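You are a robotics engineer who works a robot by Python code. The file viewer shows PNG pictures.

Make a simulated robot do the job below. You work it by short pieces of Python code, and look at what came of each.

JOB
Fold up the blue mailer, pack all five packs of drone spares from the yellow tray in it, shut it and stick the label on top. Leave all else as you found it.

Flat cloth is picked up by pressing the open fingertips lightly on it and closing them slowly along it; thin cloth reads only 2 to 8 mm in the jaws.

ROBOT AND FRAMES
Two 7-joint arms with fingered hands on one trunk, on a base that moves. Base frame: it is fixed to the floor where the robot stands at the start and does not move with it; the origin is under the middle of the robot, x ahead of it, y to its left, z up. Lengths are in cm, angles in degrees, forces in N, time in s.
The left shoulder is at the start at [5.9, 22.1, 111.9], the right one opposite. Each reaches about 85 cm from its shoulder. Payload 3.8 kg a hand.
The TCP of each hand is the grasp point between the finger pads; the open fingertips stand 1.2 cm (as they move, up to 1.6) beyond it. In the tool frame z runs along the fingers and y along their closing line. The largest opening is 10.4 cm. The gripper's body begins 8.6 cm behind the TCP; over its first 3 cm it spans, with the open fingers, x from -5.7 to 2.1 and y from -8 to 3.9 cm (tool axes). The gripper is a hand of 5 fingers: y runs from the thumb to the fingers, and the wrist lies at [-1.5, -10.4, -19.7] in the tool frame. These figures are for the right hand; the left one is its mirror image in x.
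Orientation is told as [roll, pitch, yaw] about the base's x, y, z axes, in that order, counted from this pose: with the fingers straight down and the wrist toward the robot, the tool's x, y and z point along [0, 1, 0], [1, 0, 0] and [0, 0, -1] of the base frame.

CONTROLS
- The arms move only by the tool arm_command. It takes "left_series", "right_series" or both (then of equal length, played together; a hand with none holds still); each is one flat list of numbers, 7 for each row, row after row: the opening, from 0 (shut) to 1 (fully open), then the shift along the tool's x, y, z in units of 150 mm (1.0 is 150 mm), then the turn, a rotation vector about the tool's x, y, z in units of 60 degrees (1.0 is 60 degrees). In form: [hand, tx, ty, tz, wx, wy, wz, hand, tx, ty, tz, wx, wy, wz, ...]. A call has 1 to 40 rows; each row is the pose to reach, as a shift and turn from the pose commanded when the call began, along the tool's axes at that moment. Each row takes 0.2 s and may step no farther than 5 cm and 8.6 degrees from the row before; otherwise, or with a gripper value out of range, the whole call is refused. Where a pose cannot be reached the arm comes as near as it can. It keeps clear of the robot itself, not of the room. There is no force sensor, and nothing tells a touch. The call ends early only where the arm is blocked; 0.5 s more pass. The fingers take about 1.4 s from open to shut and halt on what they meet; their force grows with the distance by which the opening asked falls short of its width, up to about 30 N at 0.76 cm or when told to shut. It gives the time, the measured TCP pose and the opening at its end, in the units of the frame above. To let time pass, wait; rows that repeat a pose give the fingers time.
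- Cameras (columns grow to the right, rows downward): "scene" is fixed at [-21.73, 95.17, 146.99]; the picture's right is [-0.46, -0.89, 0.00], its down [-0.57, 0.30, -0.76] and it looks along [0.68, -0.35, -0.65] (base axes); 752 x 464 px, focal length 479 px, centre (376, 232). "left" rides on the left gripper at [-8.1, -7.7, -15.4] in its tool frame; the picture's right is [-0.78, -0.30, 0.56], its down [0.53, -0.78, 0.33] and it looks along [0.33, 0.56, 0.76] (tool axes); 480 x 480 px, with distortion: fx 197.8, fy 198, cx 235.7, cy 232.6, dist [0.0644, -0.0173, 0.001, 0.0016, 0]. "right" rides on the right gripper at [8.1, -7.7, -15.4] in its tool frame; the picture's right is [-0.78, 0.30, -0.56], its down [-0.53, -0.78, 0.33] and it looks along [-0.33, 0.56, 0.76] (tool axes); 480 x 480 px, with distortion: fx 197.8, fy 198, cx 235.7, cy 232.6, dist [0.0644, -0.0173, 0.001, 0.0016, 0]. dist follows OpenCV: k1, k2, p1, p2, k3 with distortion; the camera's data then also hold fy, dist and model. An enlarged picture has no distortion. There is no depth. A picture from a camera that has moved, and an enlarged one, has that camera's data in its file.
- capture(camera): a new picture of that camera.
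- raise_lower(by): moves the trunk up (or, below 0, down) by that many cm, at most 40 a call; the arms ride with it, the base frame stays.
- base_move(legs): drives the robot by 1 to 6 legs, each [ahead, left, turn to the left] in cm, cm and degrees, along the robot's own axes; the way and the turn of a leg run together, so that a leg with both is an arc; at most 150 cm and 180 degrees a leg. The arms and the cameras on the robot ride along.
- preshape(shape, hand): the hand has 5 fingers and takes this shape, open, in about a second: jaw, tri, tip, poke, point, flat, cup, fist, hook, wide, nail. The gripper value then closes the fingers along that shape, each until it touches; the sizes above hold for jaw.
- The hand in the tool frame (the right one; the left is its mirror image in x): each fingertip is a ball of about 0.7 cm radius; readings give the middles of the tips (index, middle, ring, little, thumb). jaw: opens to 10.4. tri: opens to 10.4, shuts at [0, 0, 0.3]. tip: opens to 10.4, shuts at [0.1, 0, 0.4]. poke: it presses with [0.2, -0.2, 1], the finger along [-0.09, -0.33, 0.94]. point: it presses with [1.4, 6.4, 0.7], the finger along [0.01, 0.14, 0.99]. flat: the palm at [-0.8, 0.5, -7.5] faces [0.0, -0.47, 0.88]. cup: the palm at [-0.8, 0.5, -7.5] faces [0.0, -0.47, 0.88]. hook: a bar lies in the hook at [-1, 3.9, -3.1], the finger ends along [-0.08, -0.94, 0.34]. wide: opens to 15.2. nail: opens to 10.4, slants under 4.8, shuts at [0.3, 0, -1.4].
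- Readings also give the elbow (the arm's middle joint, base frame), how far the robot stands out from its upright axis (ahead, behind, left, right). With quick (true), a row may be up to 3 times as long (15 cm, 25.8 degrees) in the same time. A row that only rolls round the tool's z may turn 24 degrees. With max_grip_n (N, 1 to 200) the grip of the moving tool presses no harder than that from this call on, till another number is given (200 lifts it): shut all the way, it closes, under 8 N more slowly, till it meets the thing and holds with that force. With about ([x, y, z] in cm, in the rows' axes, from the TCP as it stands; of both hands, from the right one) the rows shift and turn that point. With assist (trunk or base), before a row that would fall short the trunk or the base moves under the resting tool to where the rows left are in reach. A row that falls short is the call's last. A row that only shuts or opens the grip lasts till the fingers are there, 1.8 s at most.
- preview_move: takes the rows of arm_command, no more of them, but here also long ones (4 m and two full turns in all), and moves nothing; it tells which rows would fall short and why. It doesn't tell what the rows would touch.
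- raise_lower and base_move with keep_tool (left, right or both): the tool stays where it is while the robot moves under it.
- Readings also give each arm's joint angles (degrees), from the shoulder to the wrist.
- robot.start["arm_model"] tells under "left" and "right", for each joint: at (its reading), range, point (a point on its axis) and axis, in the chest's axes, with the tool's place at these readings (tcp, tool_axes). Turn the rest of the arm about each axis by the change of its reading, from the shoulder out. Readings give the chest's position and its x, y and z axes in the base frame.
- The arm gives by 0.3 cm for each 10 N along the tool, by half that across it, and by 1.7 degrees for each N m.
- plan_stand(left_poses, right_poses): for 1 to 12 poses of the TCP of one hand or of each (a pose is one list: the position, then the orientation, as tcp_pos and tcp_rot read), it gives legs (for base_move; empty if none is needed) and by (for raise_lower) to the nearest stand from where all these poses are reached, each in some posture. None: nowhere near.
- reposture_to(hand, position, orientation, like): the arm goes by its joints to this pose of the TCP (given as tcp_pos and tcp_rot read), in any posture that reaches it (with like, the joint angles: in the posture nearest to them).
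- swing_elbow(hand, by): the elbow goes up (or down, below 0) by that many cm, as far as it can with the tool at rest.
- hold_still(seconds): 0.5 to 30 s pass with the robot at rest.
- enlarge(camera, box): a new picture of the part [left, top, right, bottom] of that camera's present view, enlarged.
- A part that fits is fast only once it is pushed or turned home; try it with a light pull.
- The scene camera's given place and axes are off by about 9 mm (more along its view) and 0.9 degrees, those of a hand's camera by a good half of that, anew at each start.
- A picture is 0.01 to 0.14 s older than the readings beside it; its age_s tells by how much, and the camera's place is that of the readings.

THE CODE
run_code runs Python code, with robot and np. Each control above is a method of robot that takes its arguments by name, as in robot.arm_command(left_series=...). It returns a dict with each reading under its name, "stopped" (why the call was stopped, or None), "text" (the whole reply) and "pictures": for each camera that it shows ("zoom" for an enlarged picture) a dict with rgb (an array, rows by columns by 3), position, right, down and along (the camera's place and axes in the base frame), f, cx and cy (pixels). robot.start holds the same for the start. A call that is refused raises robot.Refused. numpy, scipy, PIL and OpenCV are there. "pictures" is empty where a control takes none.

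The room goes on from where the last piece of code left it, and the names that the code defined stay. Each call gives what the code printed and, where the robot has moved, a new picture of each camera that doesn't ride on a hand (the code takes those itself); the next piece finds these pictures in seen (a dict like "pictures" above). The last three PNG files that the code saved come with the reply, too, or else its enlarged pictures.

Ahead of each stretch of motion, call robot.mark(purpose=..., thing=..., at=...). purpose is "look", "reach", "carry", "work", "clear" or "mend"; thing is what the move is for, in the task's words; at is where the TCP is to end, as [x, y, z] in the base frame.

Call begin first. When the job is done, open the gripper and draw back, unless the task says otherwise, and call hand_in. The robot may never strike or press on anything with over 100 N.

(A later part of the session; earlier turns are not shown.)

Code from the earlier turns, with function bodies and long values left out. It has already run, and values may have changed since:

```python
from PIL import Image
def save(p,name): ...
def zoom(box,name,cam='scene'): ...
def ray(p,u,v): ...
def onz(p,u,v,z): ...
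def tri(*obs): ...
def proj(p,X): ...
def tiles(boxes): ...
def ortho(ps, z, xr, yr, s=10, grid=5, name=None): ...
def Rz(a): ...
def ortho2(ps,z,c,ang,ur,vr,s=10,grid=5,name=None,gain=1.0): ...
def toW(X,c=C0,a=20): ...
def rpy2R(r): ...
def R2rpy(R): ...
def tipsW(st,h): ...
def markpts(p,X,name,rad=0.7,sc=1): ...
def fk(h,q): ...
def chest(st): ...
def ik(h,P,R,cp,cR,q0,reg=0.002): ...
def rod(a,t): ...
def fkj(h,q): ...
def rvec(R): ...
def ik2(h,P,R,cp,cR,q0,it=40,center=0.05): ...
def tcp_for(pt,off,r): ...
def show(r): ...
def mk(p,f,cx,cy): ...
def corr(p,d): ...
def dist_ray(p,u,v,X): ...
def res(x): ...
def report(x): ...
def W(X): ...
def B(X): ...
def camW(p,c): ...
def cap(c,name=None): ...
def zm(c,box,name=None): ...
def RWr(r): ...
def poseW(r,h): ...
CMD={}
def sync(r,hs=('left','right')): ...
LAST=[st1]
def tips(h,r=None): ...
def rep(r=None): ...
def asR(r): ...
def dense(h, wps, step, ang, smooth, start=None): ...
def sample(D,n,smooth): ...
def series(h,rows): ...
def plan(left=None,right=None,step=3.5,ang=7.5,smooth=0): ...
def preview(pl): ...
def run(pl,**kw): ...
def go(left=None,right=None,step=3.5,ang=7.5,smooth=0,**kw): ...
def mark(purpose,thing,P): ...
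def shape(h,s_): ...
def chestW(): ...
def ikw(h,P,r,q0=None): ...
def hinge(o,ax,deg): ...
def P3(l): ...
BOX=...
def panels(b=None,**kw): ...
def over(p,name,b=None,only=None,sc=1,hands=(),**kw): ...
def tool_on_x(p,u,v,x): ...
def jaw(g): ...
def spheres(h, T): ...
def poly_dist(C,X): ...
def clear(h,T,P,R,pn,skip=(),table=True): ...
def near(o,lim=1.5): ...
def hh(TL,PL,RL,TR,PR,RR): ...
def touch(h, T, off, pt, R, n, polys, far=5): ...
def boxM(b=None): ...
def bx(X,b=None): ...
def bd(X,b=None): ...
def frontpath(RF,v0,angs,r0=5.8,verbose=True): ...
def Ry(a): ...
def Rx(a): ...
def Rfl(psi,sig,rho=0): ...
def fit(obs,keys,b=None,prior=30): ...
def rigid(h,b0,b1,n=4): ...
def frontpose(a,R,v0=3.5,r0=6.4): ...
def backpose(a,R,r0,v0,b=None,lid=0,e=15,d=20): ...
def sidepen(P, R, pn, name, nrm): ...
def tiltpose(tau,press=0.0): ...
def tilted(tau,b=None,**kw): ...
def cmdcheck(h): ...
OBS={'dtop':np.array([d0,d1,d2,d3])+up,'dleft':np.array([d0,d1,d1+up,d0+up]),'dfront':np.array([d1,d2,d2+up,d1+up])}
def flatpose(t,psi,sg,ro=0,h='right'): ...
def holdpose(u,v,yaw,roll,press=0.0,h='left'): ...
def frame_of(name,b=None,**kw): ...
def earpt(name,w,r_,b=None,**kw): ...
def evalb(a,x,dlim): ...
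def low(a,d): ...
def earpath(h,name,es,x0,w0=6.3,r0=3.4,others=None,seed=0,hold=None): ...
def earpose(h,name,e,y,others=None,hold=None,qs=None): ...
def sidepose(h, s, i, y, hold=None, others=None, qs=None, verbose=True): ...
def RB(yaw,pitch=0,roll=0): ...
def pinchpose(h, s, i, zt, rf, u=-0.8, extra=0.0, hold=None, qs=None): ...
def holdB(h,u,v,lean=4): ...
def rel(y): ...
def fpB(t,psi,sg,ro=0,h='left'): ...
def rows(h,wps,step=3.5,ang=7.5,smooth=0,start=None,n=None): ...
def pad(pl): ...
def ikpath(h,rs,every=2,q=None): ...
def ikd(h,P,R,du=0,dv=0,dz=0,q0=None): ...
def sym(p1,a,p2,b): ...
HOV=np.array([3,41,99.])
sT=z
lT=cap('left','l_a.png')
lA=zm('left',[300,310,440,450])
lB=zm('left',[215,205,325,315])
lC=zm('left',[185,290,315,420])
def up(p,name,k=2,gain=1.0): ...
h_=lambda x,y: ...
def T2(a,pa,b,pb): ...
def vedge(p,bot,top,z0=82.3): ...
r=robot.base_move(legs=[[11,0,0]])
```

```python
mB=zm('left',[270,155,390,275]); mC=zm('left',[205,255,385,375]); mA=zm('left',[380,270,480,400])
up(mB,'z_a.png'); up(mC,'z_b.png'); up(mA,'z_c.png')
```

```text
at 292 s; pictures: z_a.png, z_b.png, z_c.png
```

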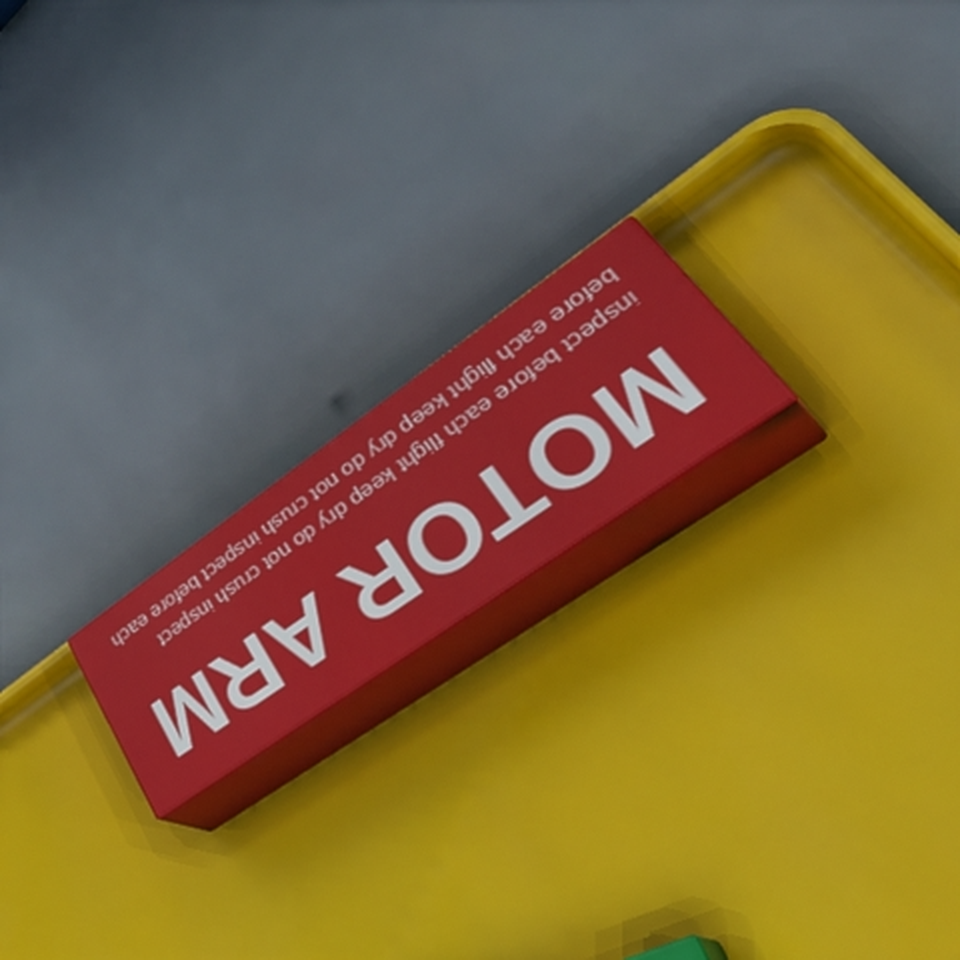

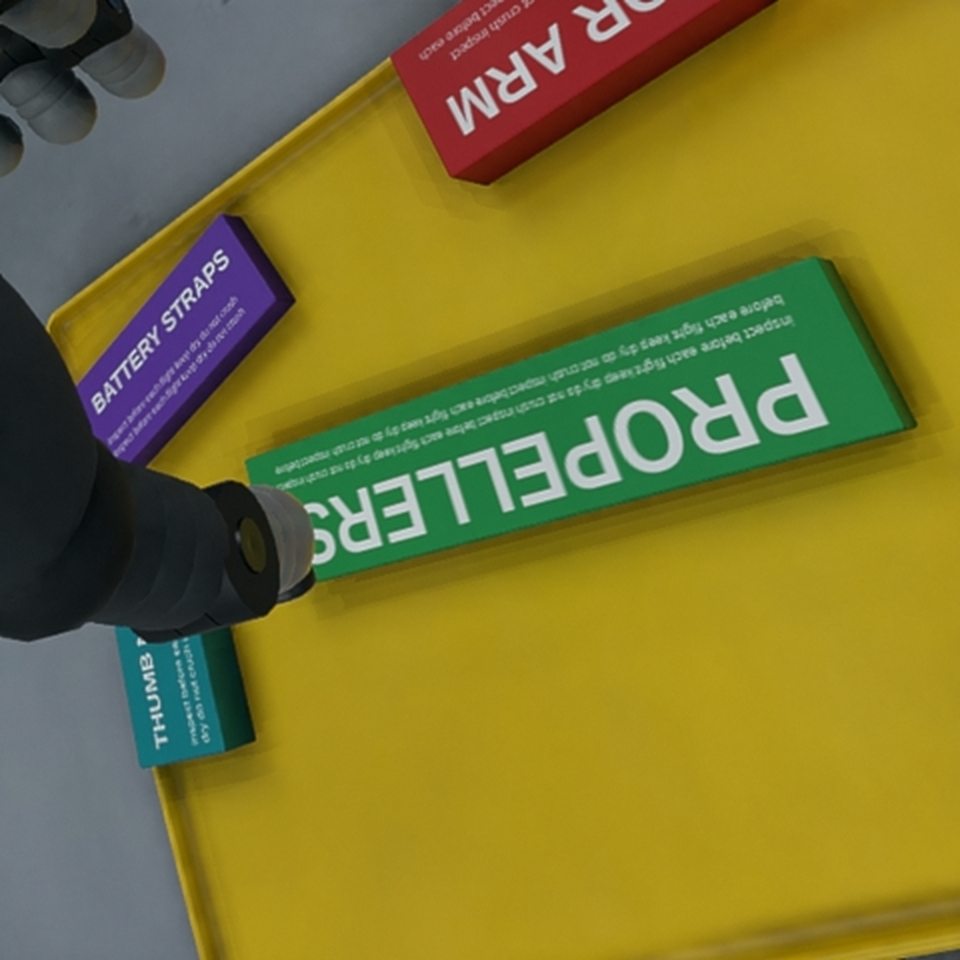

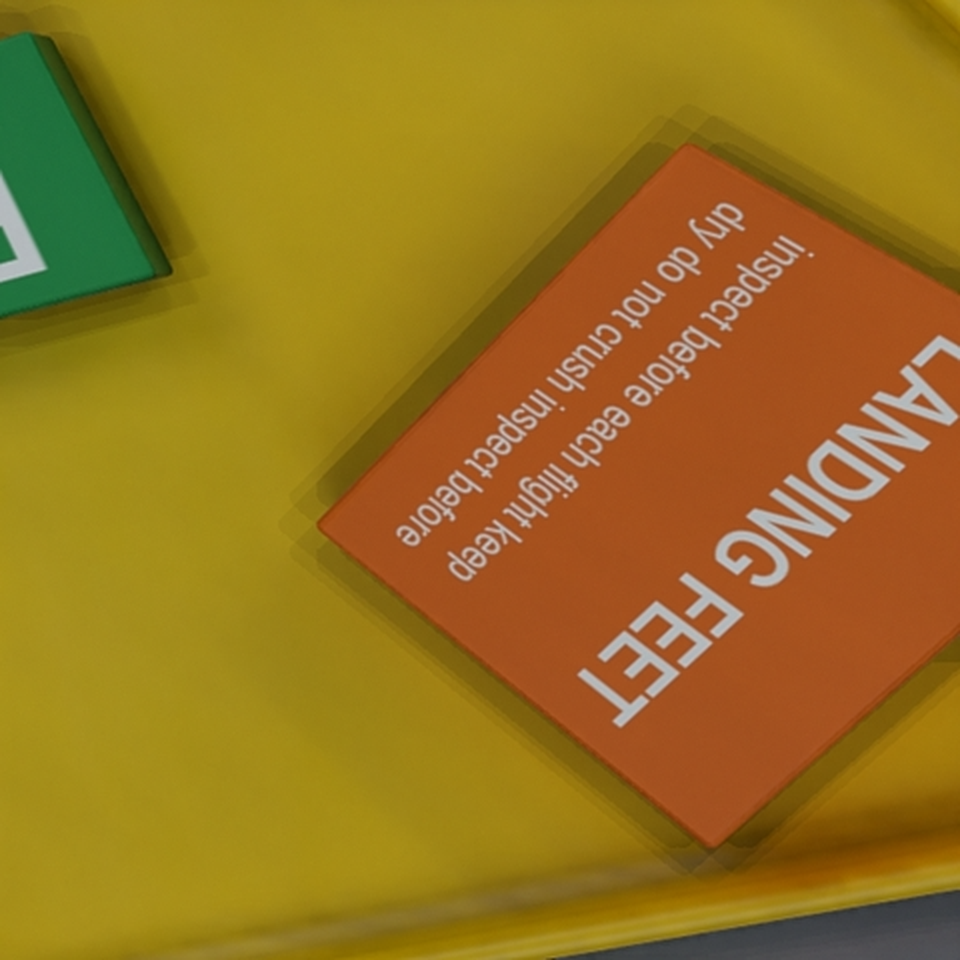

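```python
def T3(*o):
    X,e=tri(*[(p,*xy) for p,xy in o]); return X.round(2),np.round(max(e),2)
print('arm',T3((mB,h_(797,401)),(lB,h_(745,420)),(sT,(323,338))),T3((mB,h_(157,817)),(lB,h_(242,742)),(sT,(223,213))),T3((mB,h_(68,641)),(lB,h_(182,555)),(sT,(291,171))),T3((mB,h_(633,217)),(lB,h_(637,222)),(sT,(397,290))))
print('arm bot',T3((mB,h_(827,437)),(lB,h_(797,435)),(sT,(336,356))),T3((mB,h_(210,830)),(lB,h_(310,742))))
print('prop',T3((mC,h_(903,428)),(lC,h_(843,373)),(sT,(101,400))),T3((mC,h_(815,257)),(lC,h_(775,160)),(sT,(180,359))),T3((mC,h_(246,460)),(sT,(94,162))),'bot',T3((mC,h_(917,425)),(lC,h_(875,362)),(sT,(111,411))))
print('strap',T3((mC,h_(222,214)),(sT,(227,112))),T3((mC,h_(275,302)),(sT,(178,152))),'bot',T3((mC,h_(296,300)),(sT,(183,162))))
print('nuts',T3((mC,h_(141,767)),(lC,h_(90,708))),T3((mC,h_(224,752)),(lC,h_(176,694))),T3((mC,h_(256,741)),(lC,h_(219,677))))
print('feet',T3((mA,h_(690,143)),(lA,h_(330,160))),T3((mA,h_(317,524)),(lA,h_(93,428)),(sT,(30,446))),T3((mA,h_(713,850)),(lA,h_(305,690))))
print('spot',T3((mB,h_(338,403)),(lB,h_(435,332))))
print('strap top',[onz(sT,*p,83.55).round(2)[:2] for p in [(178,152),(227,112),(133,62),(85,100)]])
print('nuts top',[onz(lC,*h_(*p),84.0).round(2)[:2] for p in [(143,438),(63,462),(90,708),(176,694)]])
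# rim: right rim's outer top edge seen from the left camera and the scene camera; near rim's outer edge from both stands
for z in (82.6,82.9,83.2,83.5): print(z,'right rim',onz(mB,*h_(700,168),z).round(2)[:2],onz(lB,*h_(700,170),z).round(2)[:2],onz(sT,258,125,z).round(2)[:2],onz(mC,*h_(300,122),z).round(2)[:2],'near rim',onz(mB,*h_(900,178),z).round(2)[:2],onz(lB,*h_(880,232),z).round(2)[:2])
print(lB['position'],mB['position'])
```

```text
arm (array([ 1.54, 36.76, 84.93]), np.float64(0.08)) (array([14.13, 36.37, 85.19]), np.float64(0.06)) (array([14.12, 31.92, 84.95]), np.float64(0.1)) (array([ 1.4 , 32.21, 84.52]), np.float64(0.06))
arm bot (array([ 1.55, 36.69, 82.8 ]), np.float64(0.06)) (array([14.21, 36.29, 82.87]), np.float64(0.03))
prop (array([ 8.14, 46.53, 84.35]), np.float64(0.05)) (array([ 7.68, 42.62, 83.84]), np.float64(0.07)) (array([25.08, 39.9 , 84.67]), np.float64(0.1)) bot (array([ 8.11, 46.52, 83.1 ]), np.float64(0.06))
strap (array([22.82, 32.16, 84.24]), np.float64(0.17)) (array([22.15, 35.92, 84.15]), np.float64(0.13)) bot (array([21.77, 36.02, 83.51]), np.float64(0.11))
nuts (array([32.97, 46.45, 84.92]), np.float64(0.03)) (array([29.51, 46.95, 84.7 ]), np.float64(0.01)) (array([29.32, 46.95, 83.43]), np.float64(0.01))
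feet (array([ 1.92, 47.6 , 84.29]), np.float64(0.02)) (array([ 8.23, 50.02, 84.59]), np.float64(0.1)) (array([ 6.76, 54.1 , 84.37]), np.float64(0.03))
spot (array([ 7.41, 30.03, 82.32]), np.float64(0.07))
strap top [array([22.95, 35.78]), array([23.79, 31.95]), array([33.71, 34.1 ]), array([32.63, 37.9 ])]
nuts top [array([29.67, 41.04]), array([33.58, 40.48]), array([34.32, 46.42]), array([30.46, 46.93])]
82.6 right rim [ 0.01 31.23] [ 0.48 31.06] [22.   30.97] [19.21 30.43] near rim [-1.84 33.73] [-1.66 34.35]
82.9 right rim [ 0.03 31.4 ] [ 0.4  31.23] [21.68 31.02] [19.05 30.61] near rim [-1.79 33.87] [-1.73 34.49]
83.2 right rim [ 0.06 31.57] [ 0.31 31.4 ] [21.37 31.07] [18.88 30.79] near rim [-1.75 34.01] [-1.79 34.63]
83.5 right rim [ 0.08 31.74] [ 0.22 31.57] [21.05 31.12] [18.71 30.97] near rim [-1.71 34.16] [-1.86 34.77]
[ -8.24  48.2  112.79] [  2.41  48.21 112.57]
at 292 s; pictures: none, as the robot has not moved
```

```python
sZ=zm('scene',[130,60,430,380])
o=[('front',2,754,717),('front',1,1035,480),('base',0,1033,564),('base',3,760,808),('base',2,572,676),('lid',2,484,344),('lid',1,797,177),('dL',4,388,460),('dR',4,876,183)]
f_=fit([(sZ,n,i,x/2,y/2) for n,i,x,y in o],['u','v','yaw','front','back','lid','dL','dR'])
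BOX.update(f_)
zb=zm('left',[70,20,330,200]); over(zb,'z_a.png',only=('front','back','lid','tuck','dL','dR','sL','sR','base'),sc=2)
print(LAST[0]['left_fingertips'],LAST[0]['left_grip_width'])
```

```text
{'u': 5.73, 'v': 1.6, 'yaw': 2.4, 'front': 86.77, 'back': 94.68, 'lid': -10.83, 'dL': 0.57, 'dR': -2.67} res [0.12 0.06 0.18 0.19 0.26 0.24 0.14 0.09 0.07]
[[-0.64, 4.28, 0.41], [1.08, 4.31, 0.4], [2.83, 4.38, -0.03], [4.28, 4.65, -1.3], [0.02, -4.47, 0.41]] 7.63
at 294 s; pictures: z_a.png
```

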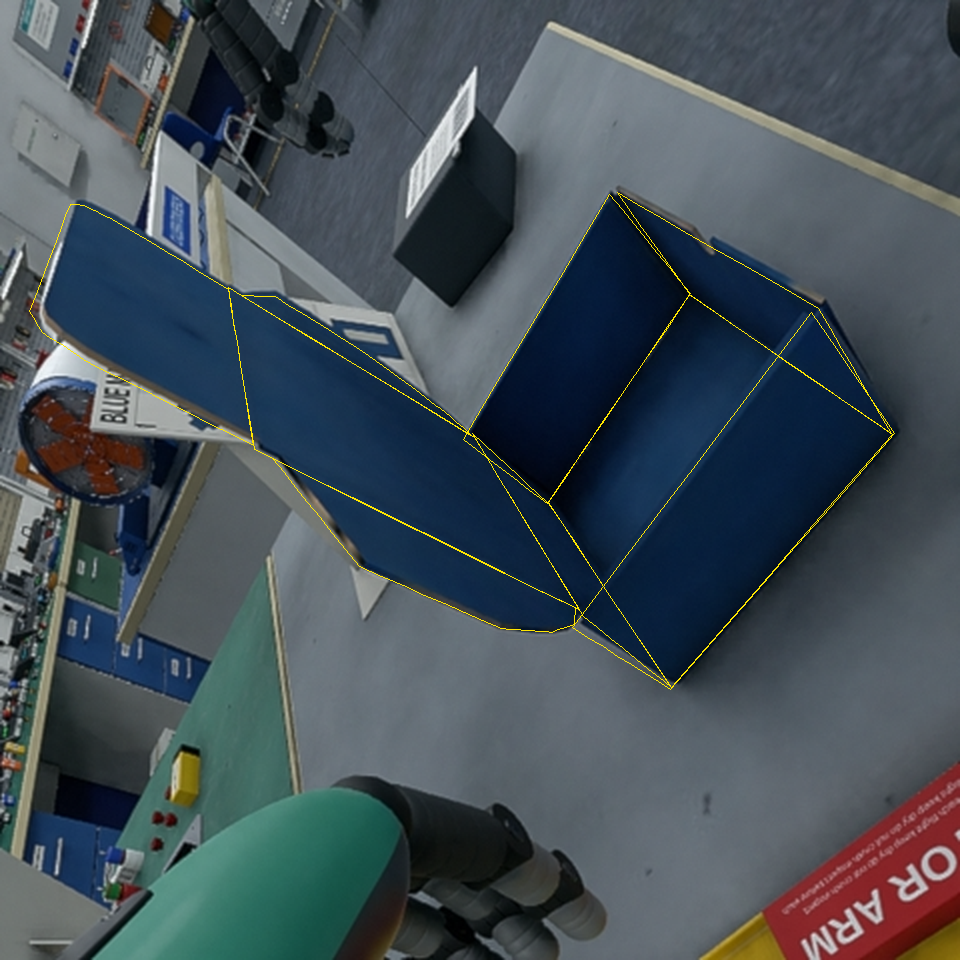

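```python
BOX['u']=5.65
mark('reach','propellers pack',CMD['left'][0]-[0,0,9])
r=robot.raise_lower(by=-9); LAST[0]=r; print(r['stopped']); sync(r); rep(r); print(cmdcheck('left'),cmdcheck('right'),chestW())
ZF=82.45
PK={'prop':dict(c=(17.35,43.15),a=-8.8,L=18.5,w=4.0,h=1.3,yaw=-98.8,xo=0.4,to=(3.0,0.0,0)),
    'feet':dict(c=(4.45,50.9),a=20.5,L=6.9,w=4.45,h=1.65,yaw=-69.5,xo=1.1,to=(-3.45,-6.9,0)),
    'arm':dict(c=(7.95,34.28),a=-1.7,L=12.9,w=4.5,h=2.1,yaw=-91.7,xo=0.4,to=(-3.45,3.7,0)),
    'strap':dict(c=(28.1,34.95),a=12.3,L=10.0,w=3.9,h=1.1,yaw=-77.7,xo=0.4,to=(3.0,3.9,1.3)),
    'nuts':dict(c=(31.8,43.7),a=82.7,L=3.8,w=6.0,h=1.5,yaw=82.7,xo=0.4,to=(-0.2,-7.0,1.65))}
def pickpose(n,dz=0.0,tilt=0):
    k=PK[n]; R=RWr([0,0,k['yaw']]); R=R@Ry(tilt) ; x=RWr([0,0,k['yaw']])[:,0]
    return np.array([*k['c'],ZF+1.15+dz])-k['xo']*x,R
for n in PK:
    P,R=pickpose(n); q0=None if n!='nuts' else [34,19,-3,75,-18,-95,73]
    q,e,pts,mg=ikd('left',P,R,q0=q0); print(n,P.round(1),'e %.1f mg %d'%(e,mg),q.round(0),pts[3].round(0))
    k=PK[n]; Pp=bx([k['to'][0],k['to'][1]-k['xo'],k['to'][2]+1.2]); Rp=RB(0); q,e,pts,mg=ikd('left',Pp,Rp); g=(k['w']+0.9)/10.35
    print('   place',Pp.round(1),'e %.1f mg %d'%(e,mg),q.round(0),pts[3].round(0),near(clear('left',jaw(g),Pp,Rp,panels(),skip=('base',),table=False),1.2))
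```

```text
None
left [13.59 40.93 90.41] [ 12.    0.3 -89.8] err [0. 0. 0.] 0.0 w 7.63 jaw q [  39   56   -1   84   93 -102  -86] elb [-19.  46.  98.]
right [  1.95 -28.84  94.21] [-0.  14.7 25. ] err [0. 0. 0.] 0.0 w 9.65 jaw q [ 14  70  14 135  80 -95  15] elb [-26. -50. 101.]
t 296.1 stopped None
(array([ 0.11,  0.02, -0.05]), np.float64(0.07189026353404841)) (array([-0.03,  0.09, -0.  ]), np.float64(0.08324442477874357)) (array([-33.31,  -0.2 , 111.58]), array([[ 0.98, -0.  ,  0.18],
       [ 0.  ,  1.  ,  0.  ],
       [-0.18,  0.  ,  0.98]]))
prop [17.  43.2 83.6] e 0.0 mg 14 [  78.   55.  -62.   48.  110. -100. -107.] [-12.  45. 105.]
   place [ 8.7  1.3 83.4] e 0.0 mg 9 [  48.   23.  -58.  123.   13. -105.   65.] [-11.  31.  90.] {'back': (-1.0, 'f1'), 'lid': (-0.3, 'f1')}
feet [ 3.4 50.5 83.6] e 0.0 mg 26 [-11.  72.  27.  84. 110. -88. -83.] [-30.  50. 103.]
   place [ 2.5 -6.5 83.4] e 0.0 mg 8 [  17.  -10.  -51.  121.  -32. -106.   37.] [-25.  14.  83.] {'front': (0.5, 'th')}
arm [ 7.6 34.3 83.6] e 0.0 mg 30 [ 34.  73. -25.  97. 111. -84. -80.] [-23.  50. 103.]
   place [ 2.1  4.8 83.4] e 0.0 mg 5 [  20.   15.  -43.  139.  -11. -109.   43.] [-23.  27.  83.] {'front': (0.4, 'th')}
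strap [27.7 34.9 83.6] e 0.0 mg 24 [ 81.  33. -45.  28.  89. -91. -89.] [ -5.  36. 104.]
   place [ 8.5  5.2 84.7] e 0.0 mg 15 [ 63.  37. -67. 129.  28. -99.  76.] [-9. 37. 97.] {'back': (-0.9, 'f1'), 'lid': (-0.7, 'f1')}
nuts [32.2 43.6 83.6] e 0.0 mg 25 [ 72.  12.  -1.  39. -28. -89.  70.] [ -3.  28. 100.]
   place [ 5.8 -5.8 85. ] e 0.0 mg 1 [  45.    6.  -60.  119.    1. -113.   62.] [-11.  23.  88.] {}
at 296 s; pictures: scene
```

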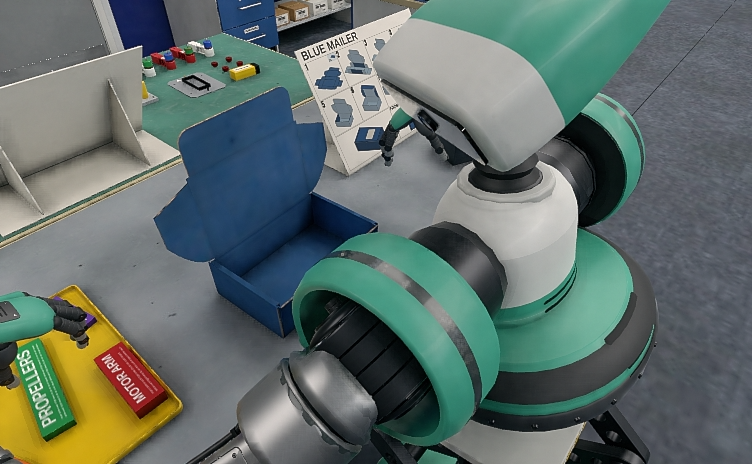

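```python
PK['feet'].update(to=(0.0,7.2,0),py=-90,op=1.3,by=0.25); PK['strap'].update(to=(0.3,-5.5,0),py=-90,op=1.2,by=-0.25); PK['arm'].update(to=(0.5,0.5,0),py=-90,op=1.5,by=0.0)
PK['nuts'].update(to=(0.0,-5.6,1.1),py=0,op=1.8,by=0); PK['prop'].update(to=(0.0,0.3,2.15),py=0,op=1.8,by=0)
NAME={'feet':'landing feet pack','strap':'battery straps pack','arm':'motor arm pack','nuts':'thumb nuts pack','prop':'propellers pack'}
def pickP(n,dz=0):
    P,R=pickpose(n,dz); return P+PK[n]['by']*R[:,1],R,(PK[n]['w']+PK[n]['op'])/10.35
def placeP(n,dz=0,pitch=0,roll=0):
    k=PK[n]; R=RB(k['py'],pitch,roll); return bx([k['to'][0],k['to'][1],k['to'][2]+1.2+dz])-k['xo']*R[:,0],R,(k['w']+0.7)/10.35
for n in ('feet','strap','arm','nuts','prop'):
    Pp,Rp,g=placeP(n); q,e,pts,mg=ikd('left',Pp,Rp); print(n,Pp.round(1),'e %.1f mg %d'%(e,mg),q.round(0),pts[3].round(0),near(clear('left',jaw(g),Pp,Rp,panels(),skip=('base',),table=False),1.5))
P,R,g=pickP('feet')
pl={'left':rows('left',[(P+[0,0,3.5],R,g,3.0),(P+[0,0,0.9],R,g,1.3),(P,R,g,0.5)])}
pv=preview(pl)['text']; print(pv[:50])
if 'every row' in pv:
    mark('reach',NAME['feet'],P); r=run(pl); rep(r); print(r['left_fingertips']); print(tips('left'))
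    p=cap('left','l_a.png'); zz=zm('left',[150,170,330,370],'z_a.png')
```

```text
feet [ 4.2  8.7 83.4] e 0.0 mg 22 [ 51.  53. -49. 121.  86. -71. -34.] [-16.  44.  98.] {'eFL': (1.0, 'th'), 'eBL': (1.4, 'th'), 'sL': (1.2, 'th'), 'iL': (0.6, 'th')}
strap [ 5.8 -3.9 83.4] e 0.0 mg 33 [ 64.  32. -64. 111.  75. -69. -21.] [-8. 35. 96.] {'eBR': (1.0, 'f1'), 'sR': (1.2, 'f1'), 'iR': (0.6, 'f1')}
arm [ 5.7  2.1 83.4] e 0.0 mg 28 [ 60.  42. -58. 115.  80. -70. -27.] [-11.  40.  97.] {}
nuts [ 5.9 -4.4 84.5] e 0.0 mg 2 [  40.    6.  -56.  120.   -4. -112.   56.] [-14.  23.  86.] {'back': (1.3, 'f1')}
prop [ 5.7  1.5 85.6] e 0.0 mg 9 [  67.   31.  -73.  130.   28. -106.   83.] [-7. 34. 97.] {}
9 rows: every row is in reach
left fingertips at the last pose, as now bent (base frame): [[23.7, 117.8, 83.2], [24.9, 119.0, 83.2], [26.3, 120.1, 83.6], [27.5, 121.0, 84.9], [18.1, 124.7, 83.2]]
every row is in reach
left fingertips at the last 
left [ 3.8  50.27 83.62] [  0.   -0.3 -69.8] err [ 0.29 -0.01  0.02] 0.4 w 5.67 jaw q [  3  61  26  84  96 -99 -81] elb [-28.  48.  98.]
right [  2.   -28.73  94.19] [ 0.1 14.8 25. ] err [ 0.06  0.11 -0.02] 0.1 w 9.65 jaw q [ 14  70  14 135  81 -95  15] elb [-26. -50. 101.]
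t 300.5 stopped None
[[-0.61, 3.51, 0.39], [1.02, 3.53, 0.4], [2.85, 3.73, 0.02], [4.24, 3.47, -1.03], [-0.03, -3.72, 0.31]]
[[ 4.44 46.76 83.25]
 [ 5.97 47.3  83.24]
 [ 7.76 47.75 83.62]
 [ 8.97 48.48 84.67]
 [ 2.48 53.75 83.29]]
at 301 s; pictures: scene, l_a.png, z_a.png
```

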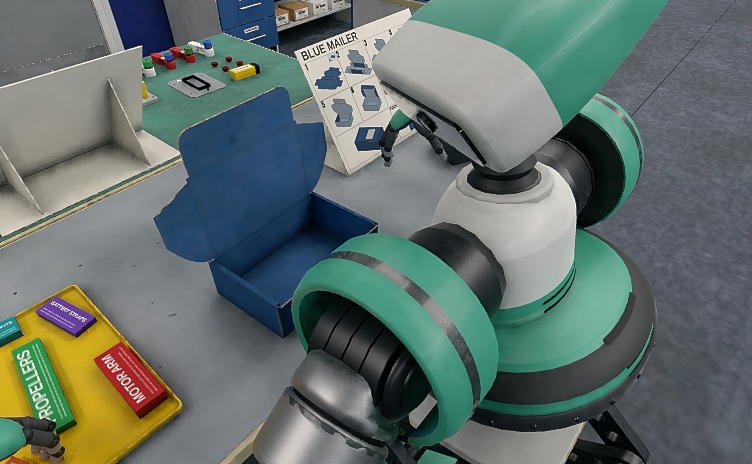

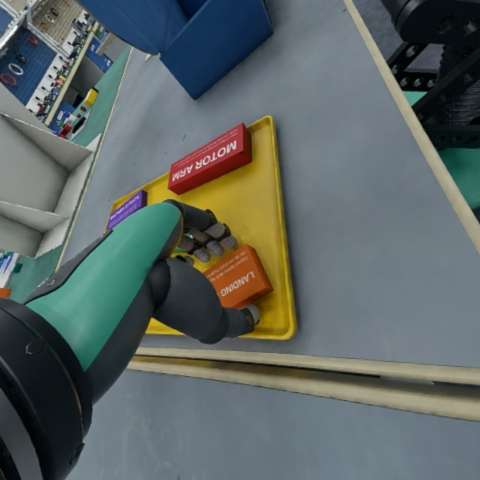

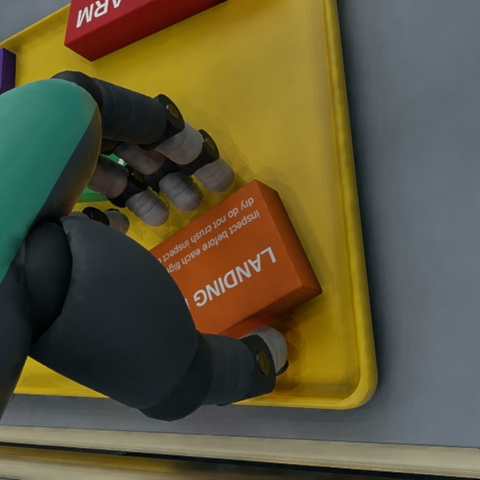

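```python
print('feet bot',T3((zz,(323,292)),(lA,h_(607,378))),'top',T3((zz,(305,285)),(lA,h_(585,403))),T3((zz,(254,179)),(lA,h_(330,160)),(mA,h_(690,143))))
print('arm',T3((p,(252,162)),(lB,h_(797,435)),(mB,h_(827,437))),T3((p,(243,153)),(lB,h_(745,420)),(mB,h_(797,401))))
def grip(n,N=10):
    P,R,_=CMD['left']; r=run({'left':[(P,R,(PK[n]['w']-1.1)/10.35)]*2},max_grip_n=N); print('width',r['left_grip_width'],r['left_fingertips']); return r
def carry(n,via=(),pitch=0,roll=0,zc=93.6):
    P,R,g=CMD['left']; Pp,Rp,go_=placeP(n,0,pitch,roll); top=np.r_[Pp[:2],zc]
    w=[(P+[0,0,1.5],R,g,1.0)]+list(via)+[(top,Rp,g),(Pp+[0,0,1.2],Rp,g,2.5),(Pp,Rp,g,0.6)]
    return rows('left',w,smooth=0),Pp,Rp,go_
def packpts(n,P,R):
    k=PK[n]; xs=np.linspace(-k['L']/2,k['L']/2,7)+k['xo']; pts=np.array([[x,y,z] for x in xs for y in (-k['w']/2,k['w']/2) for z in (1.2,1.2-k['h'])]); return P+pts@R.T
def chk(rs,n=None,th=1.2):
    pn=panels(); m={}
    for P,R,g in rs:
        for k_,(d,l) in clear('left',jaw(g+(0.11 if n else 0)),P,R,pn,skip=('base',),table=False).items():
            if d<th and d<m.get(k_,(9,))[0]: m[k_]=(d,l)
        if n:
            X=packpts(n,P,R)
            for k_,Q in pn.items():
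                if k_=='base': continue
                d=round(float(poly_dist(X,Q).min()),1)
                if d<2 and d<m.get('pack-'+k_,(9,))[0]: m['pack-'+k_]=(d,)
    return m
r=grip('feet')
P,R,g=CMD['left']
rs,Pp,Rp,go_=carry('feet',via=[(np.array([3.8,42,90.5]),None,g),(np.array([4.0,24,93.6]),RB(-85),g)])
print(len(rs),chk(rs,'feet')); pv=preview({'left':rs})['text']; print(pv[:50])
if 'every row' in pv and 3.9<r['left_grip_width']<5:
    mark('carry',NAME['feet'],Pp); r=run({'left':rs}); rep(r); print(r['left_fingertips']); zz2=zm('left',[130,130,370,370],'z_a.png')
```

```text
feet bot (array([ 0.61, 51.78, 81.95]), np.float64(0.02)) top (array([ 0.59, 51.77, 83.59]), np.float64(0.03)) (array([ 1.97, 47.64, 84.15]), np.float64(0.11))
arm (array([ 1.59, 36.63, 82.5 ]), np.float64(0.07)) (array([ 1.66, 36.61, 84.35]), np.float64(0.15))
width 4.3 [[-0.59, 2.89, 0.41], [1.13, 2.99, 0.31], [2.8, 2.67, 0.14], [4.25, 2.71, -1.21], [-0.13, -2.74, 0.16]]
20 {'iL': (0.7, 'th')}
20 rows: every row is in reach
left fingertips at the last pose, as now bent (base frame): [[38.6, 80.6, 83.0], [40.1, 81.3, 83.1], [41.6, 82.1, 83.4], [42.8, 82.9, 84.6], [36.8, 85.8, 83.1]]
every row is in reach
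left fingertips at the last 
left [ 4.39  8.59 83.64] [ -0.2   0.2 -87.7] err [ 0.14 -0.16  0.24] 0.3 w 4.11 jaw q [ 40  45 -35 121  80 -81 -35] elb [-16.  42.  93.]
right [  2.04 -28.72  94.18] [ 0.1 14.8 25. ] err [ 0.09  0.11 -0.03] 0.1 w 9.65 jaw q [ 14  70  14 135  81 -95  15] elb [-26. -50. 102.]
t 308.8 stopped None
[[-0.52, 2.83, 0.45], [1.08, 2.79, 0.25], [2.74, 2.7, 0.09], [4.2, 2.53, -1.14], [0.02, -2.7, 0.35]]
at 309 s; pictures: scene, z_a.png
```

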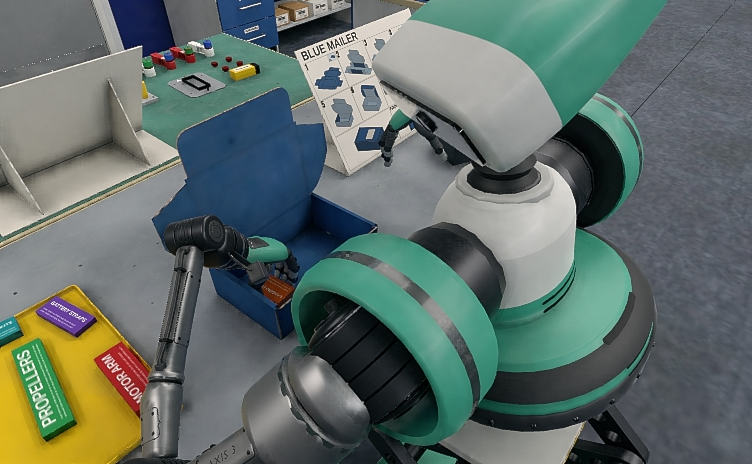

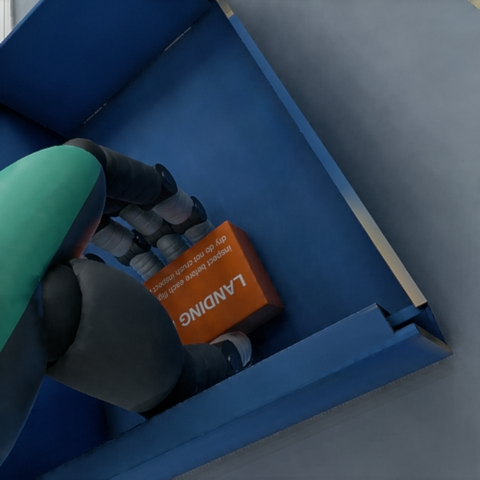

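```python
def release(n,side=0.0,zc=93.2):
    P,R,g=CMD['left']; go_=(PK[n]['w']+0.7)/10.35; P2=P+side*R[:,1]
    return [(P2,R,go_),(P2,R,go_)],[(P2+[0,0,2.2],R,go_,1.2),(np.r_[P2[:2],zc],R,go_,3.0)],(P2,R,go_)
def nextpick(n0,n1,via,side=0.0,dz=0.0):
    a,w,st=release(n0,side); P,R,g=pickP(n1,dz)
    rs=a+rows('left',w+[(np.array(v[0],float),v[1] if len(v)>1 else None,g) for v in via]+[(P+[0,0,3.5],R,g),(P+[0,0,0.9],R,g,1.3),(P,R,g,0.5)],start=st)
    return rs,P
rs,P=nextpick('feet','strap',[((4.6,25,93.6),RWr([0,0,-85])),((12,33,91.5),RWr([0,0,-82]))],side=0.2,dz=-0.2)
print(len(rs),chk(rs,th=2.5)); pv=preview({'left':rs})['text']; print(pv[:50])
if 'every row' in pv:
    mark('clear',NAME['feet'],rs[7][0]); run({'left':rs[:7]}); mark('reach',NAME['strap'],P); r=run({'left':rs[7:]}); rep(r); print(r['left_fingertips']); print(tips('left'))
    p=cap('left','l_a.png'); zz=zm('left',[150,170,330,370],'z_a.png')
```

```text
23 {'eFL': (1.2, 'th'), 'eBL': (1.5, 'th'), 'sL': (1.4, 'th'), 'iL': (0.8, 'th')}
23 rows: every row is in reach
left fingertips at the last pose, as now bent (base frame): [[50.4, 114.1, 82.9], [51.8, 115.1, 83.0], [53.1, 116.1, 83.2], [54.2, 117.1, 84.5], [47.8, 118.9, 83.0]]
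every row is in reach
left fingertips at the last 
left [27.83 35.06 83.58] [  0.    0.  -77.7] err [ 0.18 -0.04  0.18] 0.0 w 5.11 jaw q [ 80  31 -32  28  78 -94 -90] elb [ -5.  36. 104.]
right [  2.03 -28.72  94.18] [ 0.1 14.8 25. ] err [ 0.08  0.12 -0.03] 0.1 w 9.65 jaw q [ 14  70  14 135  81 -95  15] elb [-26. -50. 102.]
t 316.5 stopped None
[[-0.62, 3.2, 0.41], [1.12, 3.36, 0.35], [2.67, 3.28, 0.17], [4.19, 3.48, -1.09], [-0.06, -3.42, 0.29]]
[[27.91 31.81 83.17]
 [29.64 32.02 83.23]
 [31.14 32.43 83.41]
 [32.67 32.56 84.67]
 [27.05 38.39 83.29]]
at 317 s; pictures: scene, l_a.png, z_a.png
```

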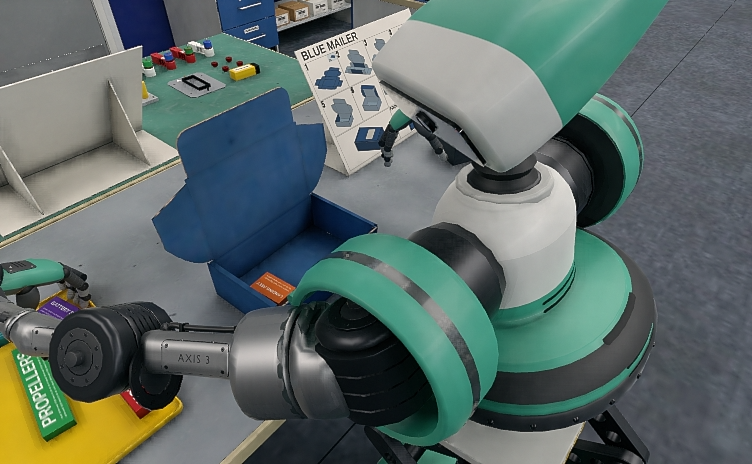

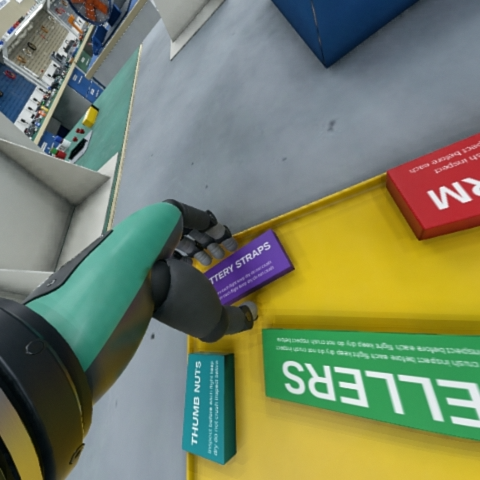

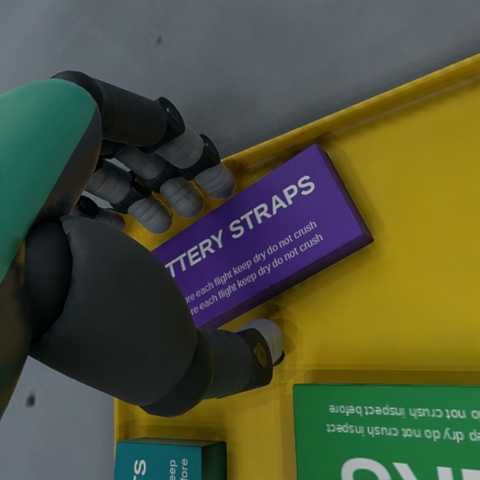

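```python
print('strap bot',T3((zz,(374,240)),(sT,(183,162))),T3((zz,(374,240)),(mC,h_(296,300))),'top',T3((zz,(361,235)),(sT,(178,152))),T3((zz,(316,144)),(sT,(227,112))))
print('prop top',T3((zz,(293,384)),(sT,(94,162))),T3((zz,(293,384)),(mC,h_(246,460))))
nz=zm('left',[160,335,290,470]); up(nz,'z_a.png')
print(p['position'])
```

```text
strap bot (array([22.31, 35.96, 83.08]), np.float64(0.05)) (array([22.48, 35.7 , 82.3 ]), np.float64(0.08)) top (array([22.46, 35.9 , 83.95]), np.float64(0.09)) (array([23.22, 32.12, 83.95]), np.float64(0.13))
prop top (array([25.59, 39.86, 84.32]), np.float64(0.04)) (array([25.79, 39.79, 83.77]), np.float64(0.1))
[18.12 40.66 99.06]
at 319 s; pictures: z_a.png
```

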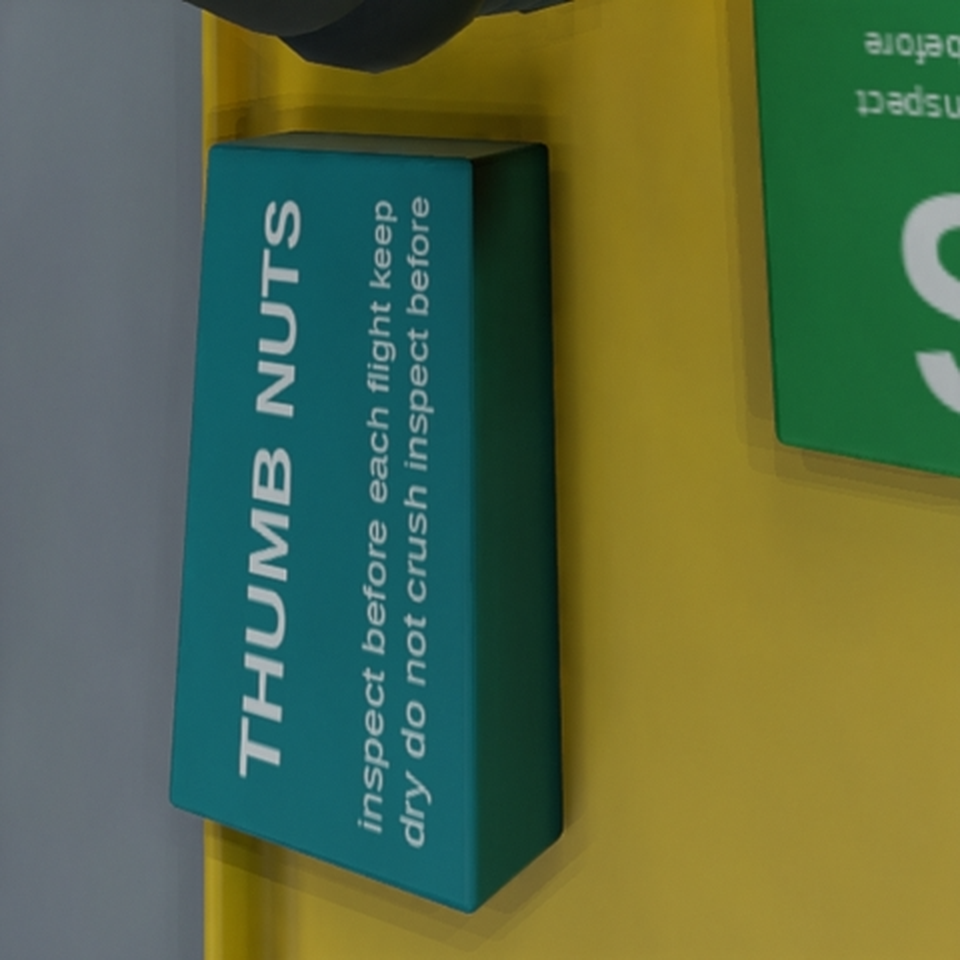

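```python
print('nuts',vedge(nz,h_(547,144),h_(473,160),82.4),vedge(nz,h_(563,836),h_(471,913),82.4),[onz(nz,*h_(*x),84.0).round(2)[:2] for x in [(473,160),(210,145),(170,804),(471,913)]])
zb=zm('scene',[130,60,430,380]); 
P,R,g=CMD['left']; r=run({'left':[(P-[0,0,0.15],R,g-0.05),(P-[0,0,0.15],R,(3.9-1.1)/10.35),(P-[0,0,0.15],R,(3.9-1.1)/10.35)]},max_grip_n=10); print(r['left_grip_width'],tips('left'))
over(zb,'z_b.png',only=('front','back','lid','tuck','dL','dR','sL','sR'),sc=2)
```

```text
nuts (array([29.62, 41.23]), np.float64(83.84), np.float64(0.01)) (array([30.35, 47.14]), np.float64(83.93), np.float64(0.01)) [array([29.5 , 41.23]), array([33.43, 40.72]), array([34.17, 46.61]), array([30.29, 47.1 ])]
3.79 [[27.73 32.13 83.18]
 [29.39 32.45 83.21]
 [30.93 32.89 83.57]
 [32.35 33.44 84.81]
 [27.13 37.2  83.35]]
at 322 s; pictures: scene, z_b.png
```

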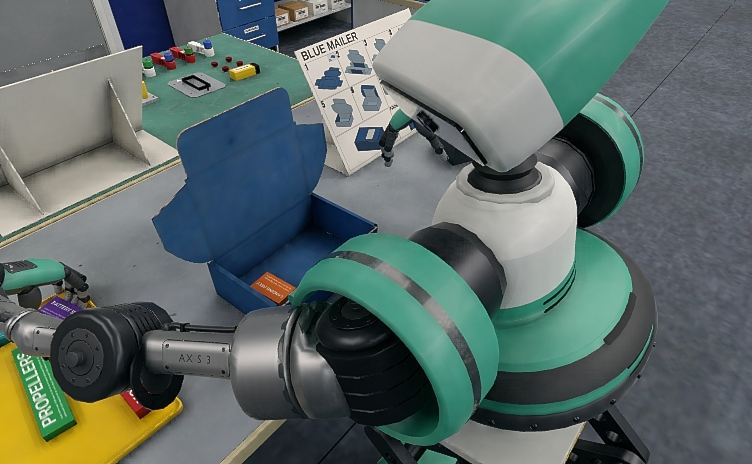

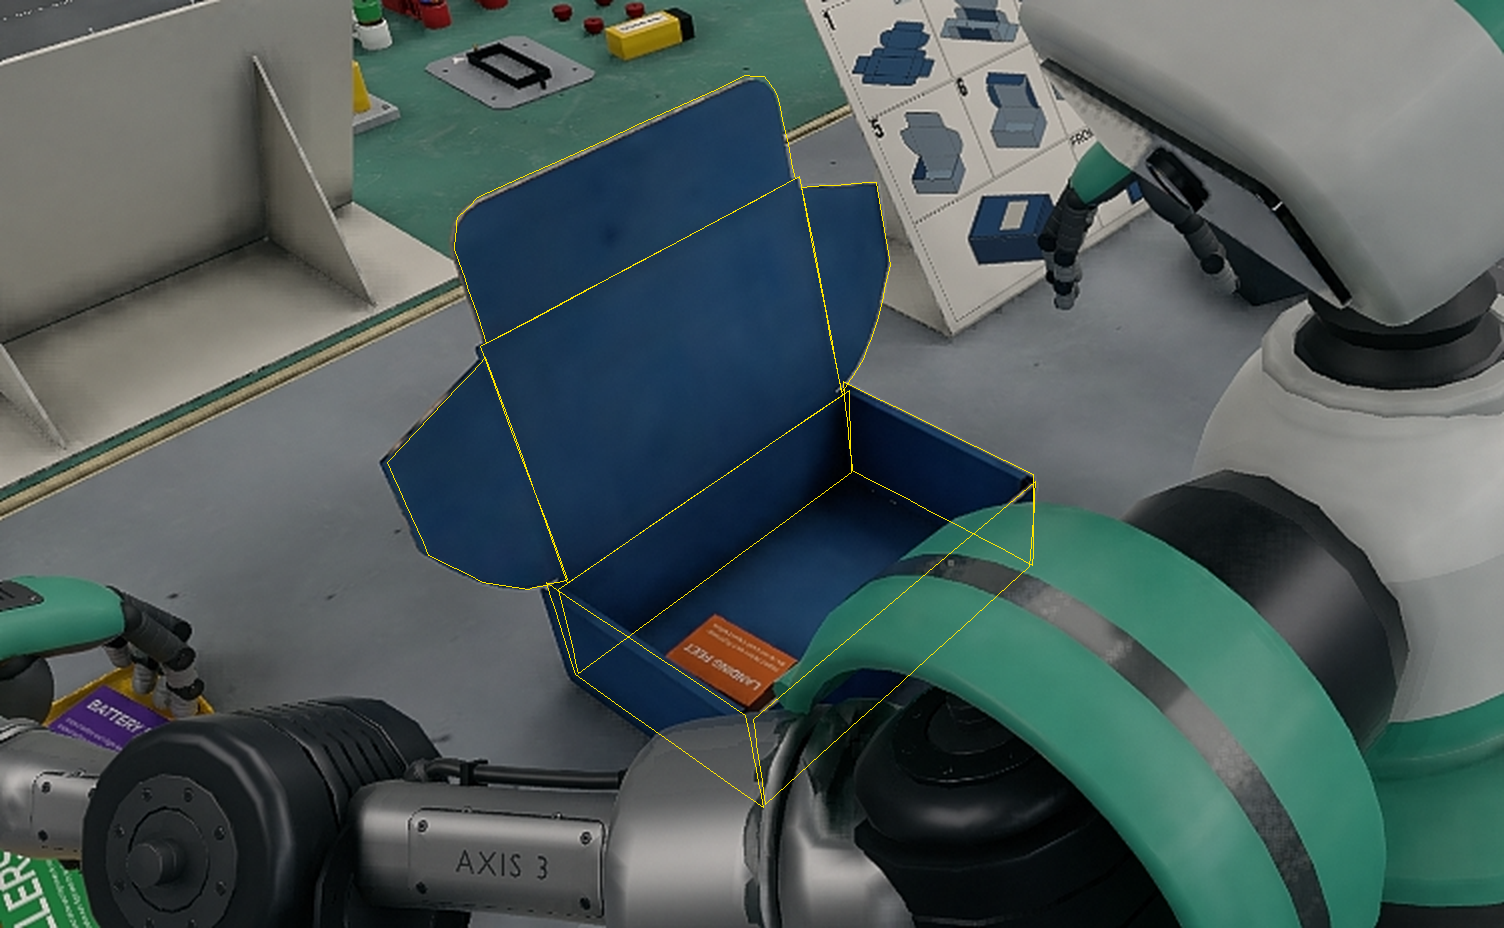

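```python
BOX['v']=1.9; ZF=82.5
ib=lambda X:(np.array(X)-boxM()[1])@boxM()[0]
print('feet in box',[ib(onz(zb,*h_(*x),83.85)).round(2)[:2] for x in [(717,615),(665,657),(752,708),(797,662)]])
PK['nuts'].update(c=(31.85,43.9),w=5.93,L=3.9)
P,R,g=CMD['left']
rs,Pp,Rp,go_=carry('strap',via=[(np.array([22,35,88.5]),None,g),(np.array([10,32,92.5]),RWr([0,0,-83]),g),(np.array([5.2,24,93.6]),RB(-90),g)])
print(len(rs),chk(rs,'strap',2)); pv=preview({'left':rs})['text']; print(pv[:50])
if 'every row' in pv:
    mark('carry',NAME['strap'],Pp); r=run({'left':rs}); rep(r); print(r['left_fingertips']); zz2=zm('left',[130,130,370,370],'z_a.png')
```

```text
feet in box [array([3.79, 4.36]), array([3.65, 8.83]), array([-3.62,  8.46]), array([-3.13,  4.17])]
24 {'sR': (1.4, 'f1'), 'iR': (0.8, 'f1'), 'eFR': (1.8, 'f1'), 'eBR': (1.2, 'f1')}
24 rows: every row is in reach
left fingertips at the last pose, as now bent (base frame): [[44.7, 70.0, 83.0], [46.3, 70.6, 83.0], [47.7, 71.3, 83.4], [48.9, 72.3, 84.6], [43.1, 74.7, 83.2]]
every row is in reach
left fingertips at the last 
left [ 5.57 -3.53 83.45] [ -0.2   0.1 -87.5] err [-0.21  0.07  0.05] 0.2 w 3.83 jaw q [ 53  27 -51 112  68 -80 -23] elb [-10.  33.  92.]
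right [  2.03 -28.73  94.19] [ 0.1 14.8 25. ] err [ 0.08  0.11 -0.02] 0.1 w 9.65 jaw q [ 14  70  14 135  81 -95  15] elb [-26. -50. 101.]
t 329.1 stopped None
[[-0.65, 2.61, 0.44], [1.19, 2.63, 0.3], [2.62, 2.69, -0.03], [4.18, 2.32, -1.22], [-0.01, -2.45, 0.21]]
at 329 s; pictures: scene, z_a.png
```

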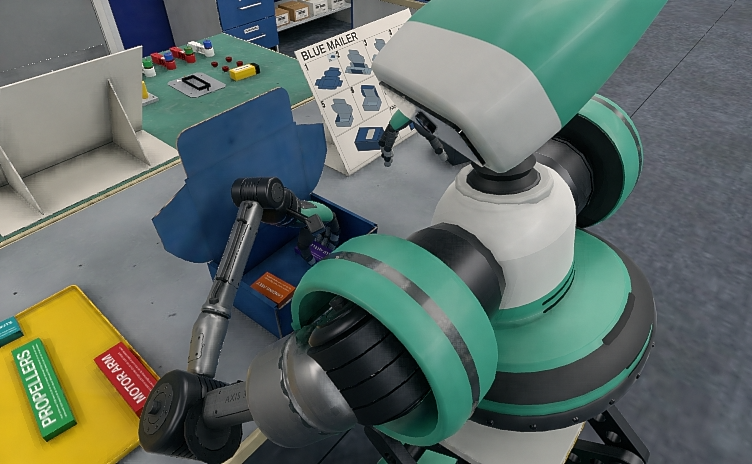

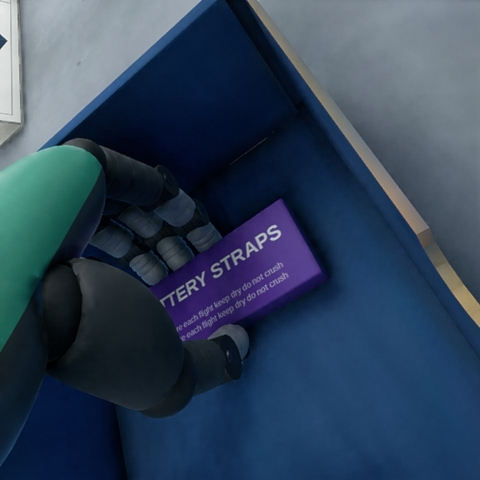

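```python
P,R,g=CMD['left']; P2=P+0.5*R[:,1]
pre=[(P2+[0,0,0.1],R,g),(P2+[0,0,0.05],R,g)]
sv=list(CMD['left']); CMD['left']=[P2+[0,0,0.05],R,g]
PK['arm'].update(c=(7.95,34.33),op=1.2,by=-0.2)
rs,P=nextpick('strap','arm',[((5.3,14,93.6),RWr([0,0,-90])),((6.5,28,92),RWr([0,0,-91]))],side=-0.2,dz=0.72)
CMD['left']=sv; rs=pre+rs
print(P,len(rs),chk(rs,th=2.0)); pv=preview({'left':rs})['text']; print(pv[:50])
if 'every row' in pv:
    mark('clear',NAME['strap'],rs[8][0]); run({'left':rs[:9]}); mark('reach',NAME['arm'],P); r=run({'left':rs[9:]}); rep(r); print(r['left_fingertips']); print(tips('left'))
    p=cap('left','l_a.png'); zz=zm('left',[150,170,330,370],'z_a.png')
```

```text
[ 7.56 34.54 84.37] 24 {'eFR': (1.4, 'f1'), 'eBR': (0.7, 'f1'), 'sR': (0.9, 'f1'), 'iR': (0.3, 'f1'), 'sL': (1.7, 'f1'), 'iL': (1.8, 'f1'), 'dL': (1.7, 'f3')}
24 rows: every row is in reach
left fingertips at the last pose, as now bent (base frame): [[31.4, 105.8, 83.9], [33.0, 106.4, 84.0], [34.5, 107.0, 84.3], [35.8, 107.8, 85.5], [30.1, 110.7, 84.0]]
every row is in reach
left fingertips at the last 
left [ 7.76 34.49 84.46] [ -0.3   0.  -92. ] err [ 0.2  -0.05  0.09] 0.4 w 5.64 jaw q [ 27  64  -9  97 103 -94 -76] elb [-23.  48.  99.]
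right [  2.04 -28.7   94.16] [ 0.1 14.8 25. ] err [ 0.09  0.14 -0.05] 0.1 w 9.65 jaw q [ 14  70  14 135  81 -95  15] elb [-26. -50. 101.]
t 336.8 stopped None
[[-0.61, 3.65, 0.42], [1.08, 3.5, 0.41], [2.79, 3.57, 0.05], [4.34, 3.75, -1.22], [0.02, -3.7, 0.33]]
[[ 7.02 30.86 84.04]
 [ 8.72 30.95 84.04]
 [10.42 30.82 84.4 ]
 [11.97 30.59 85.66]
 [ 7.91 38.18 84.13]]
at 337 s; pictures: scene, l_a.png, z_a.png
```

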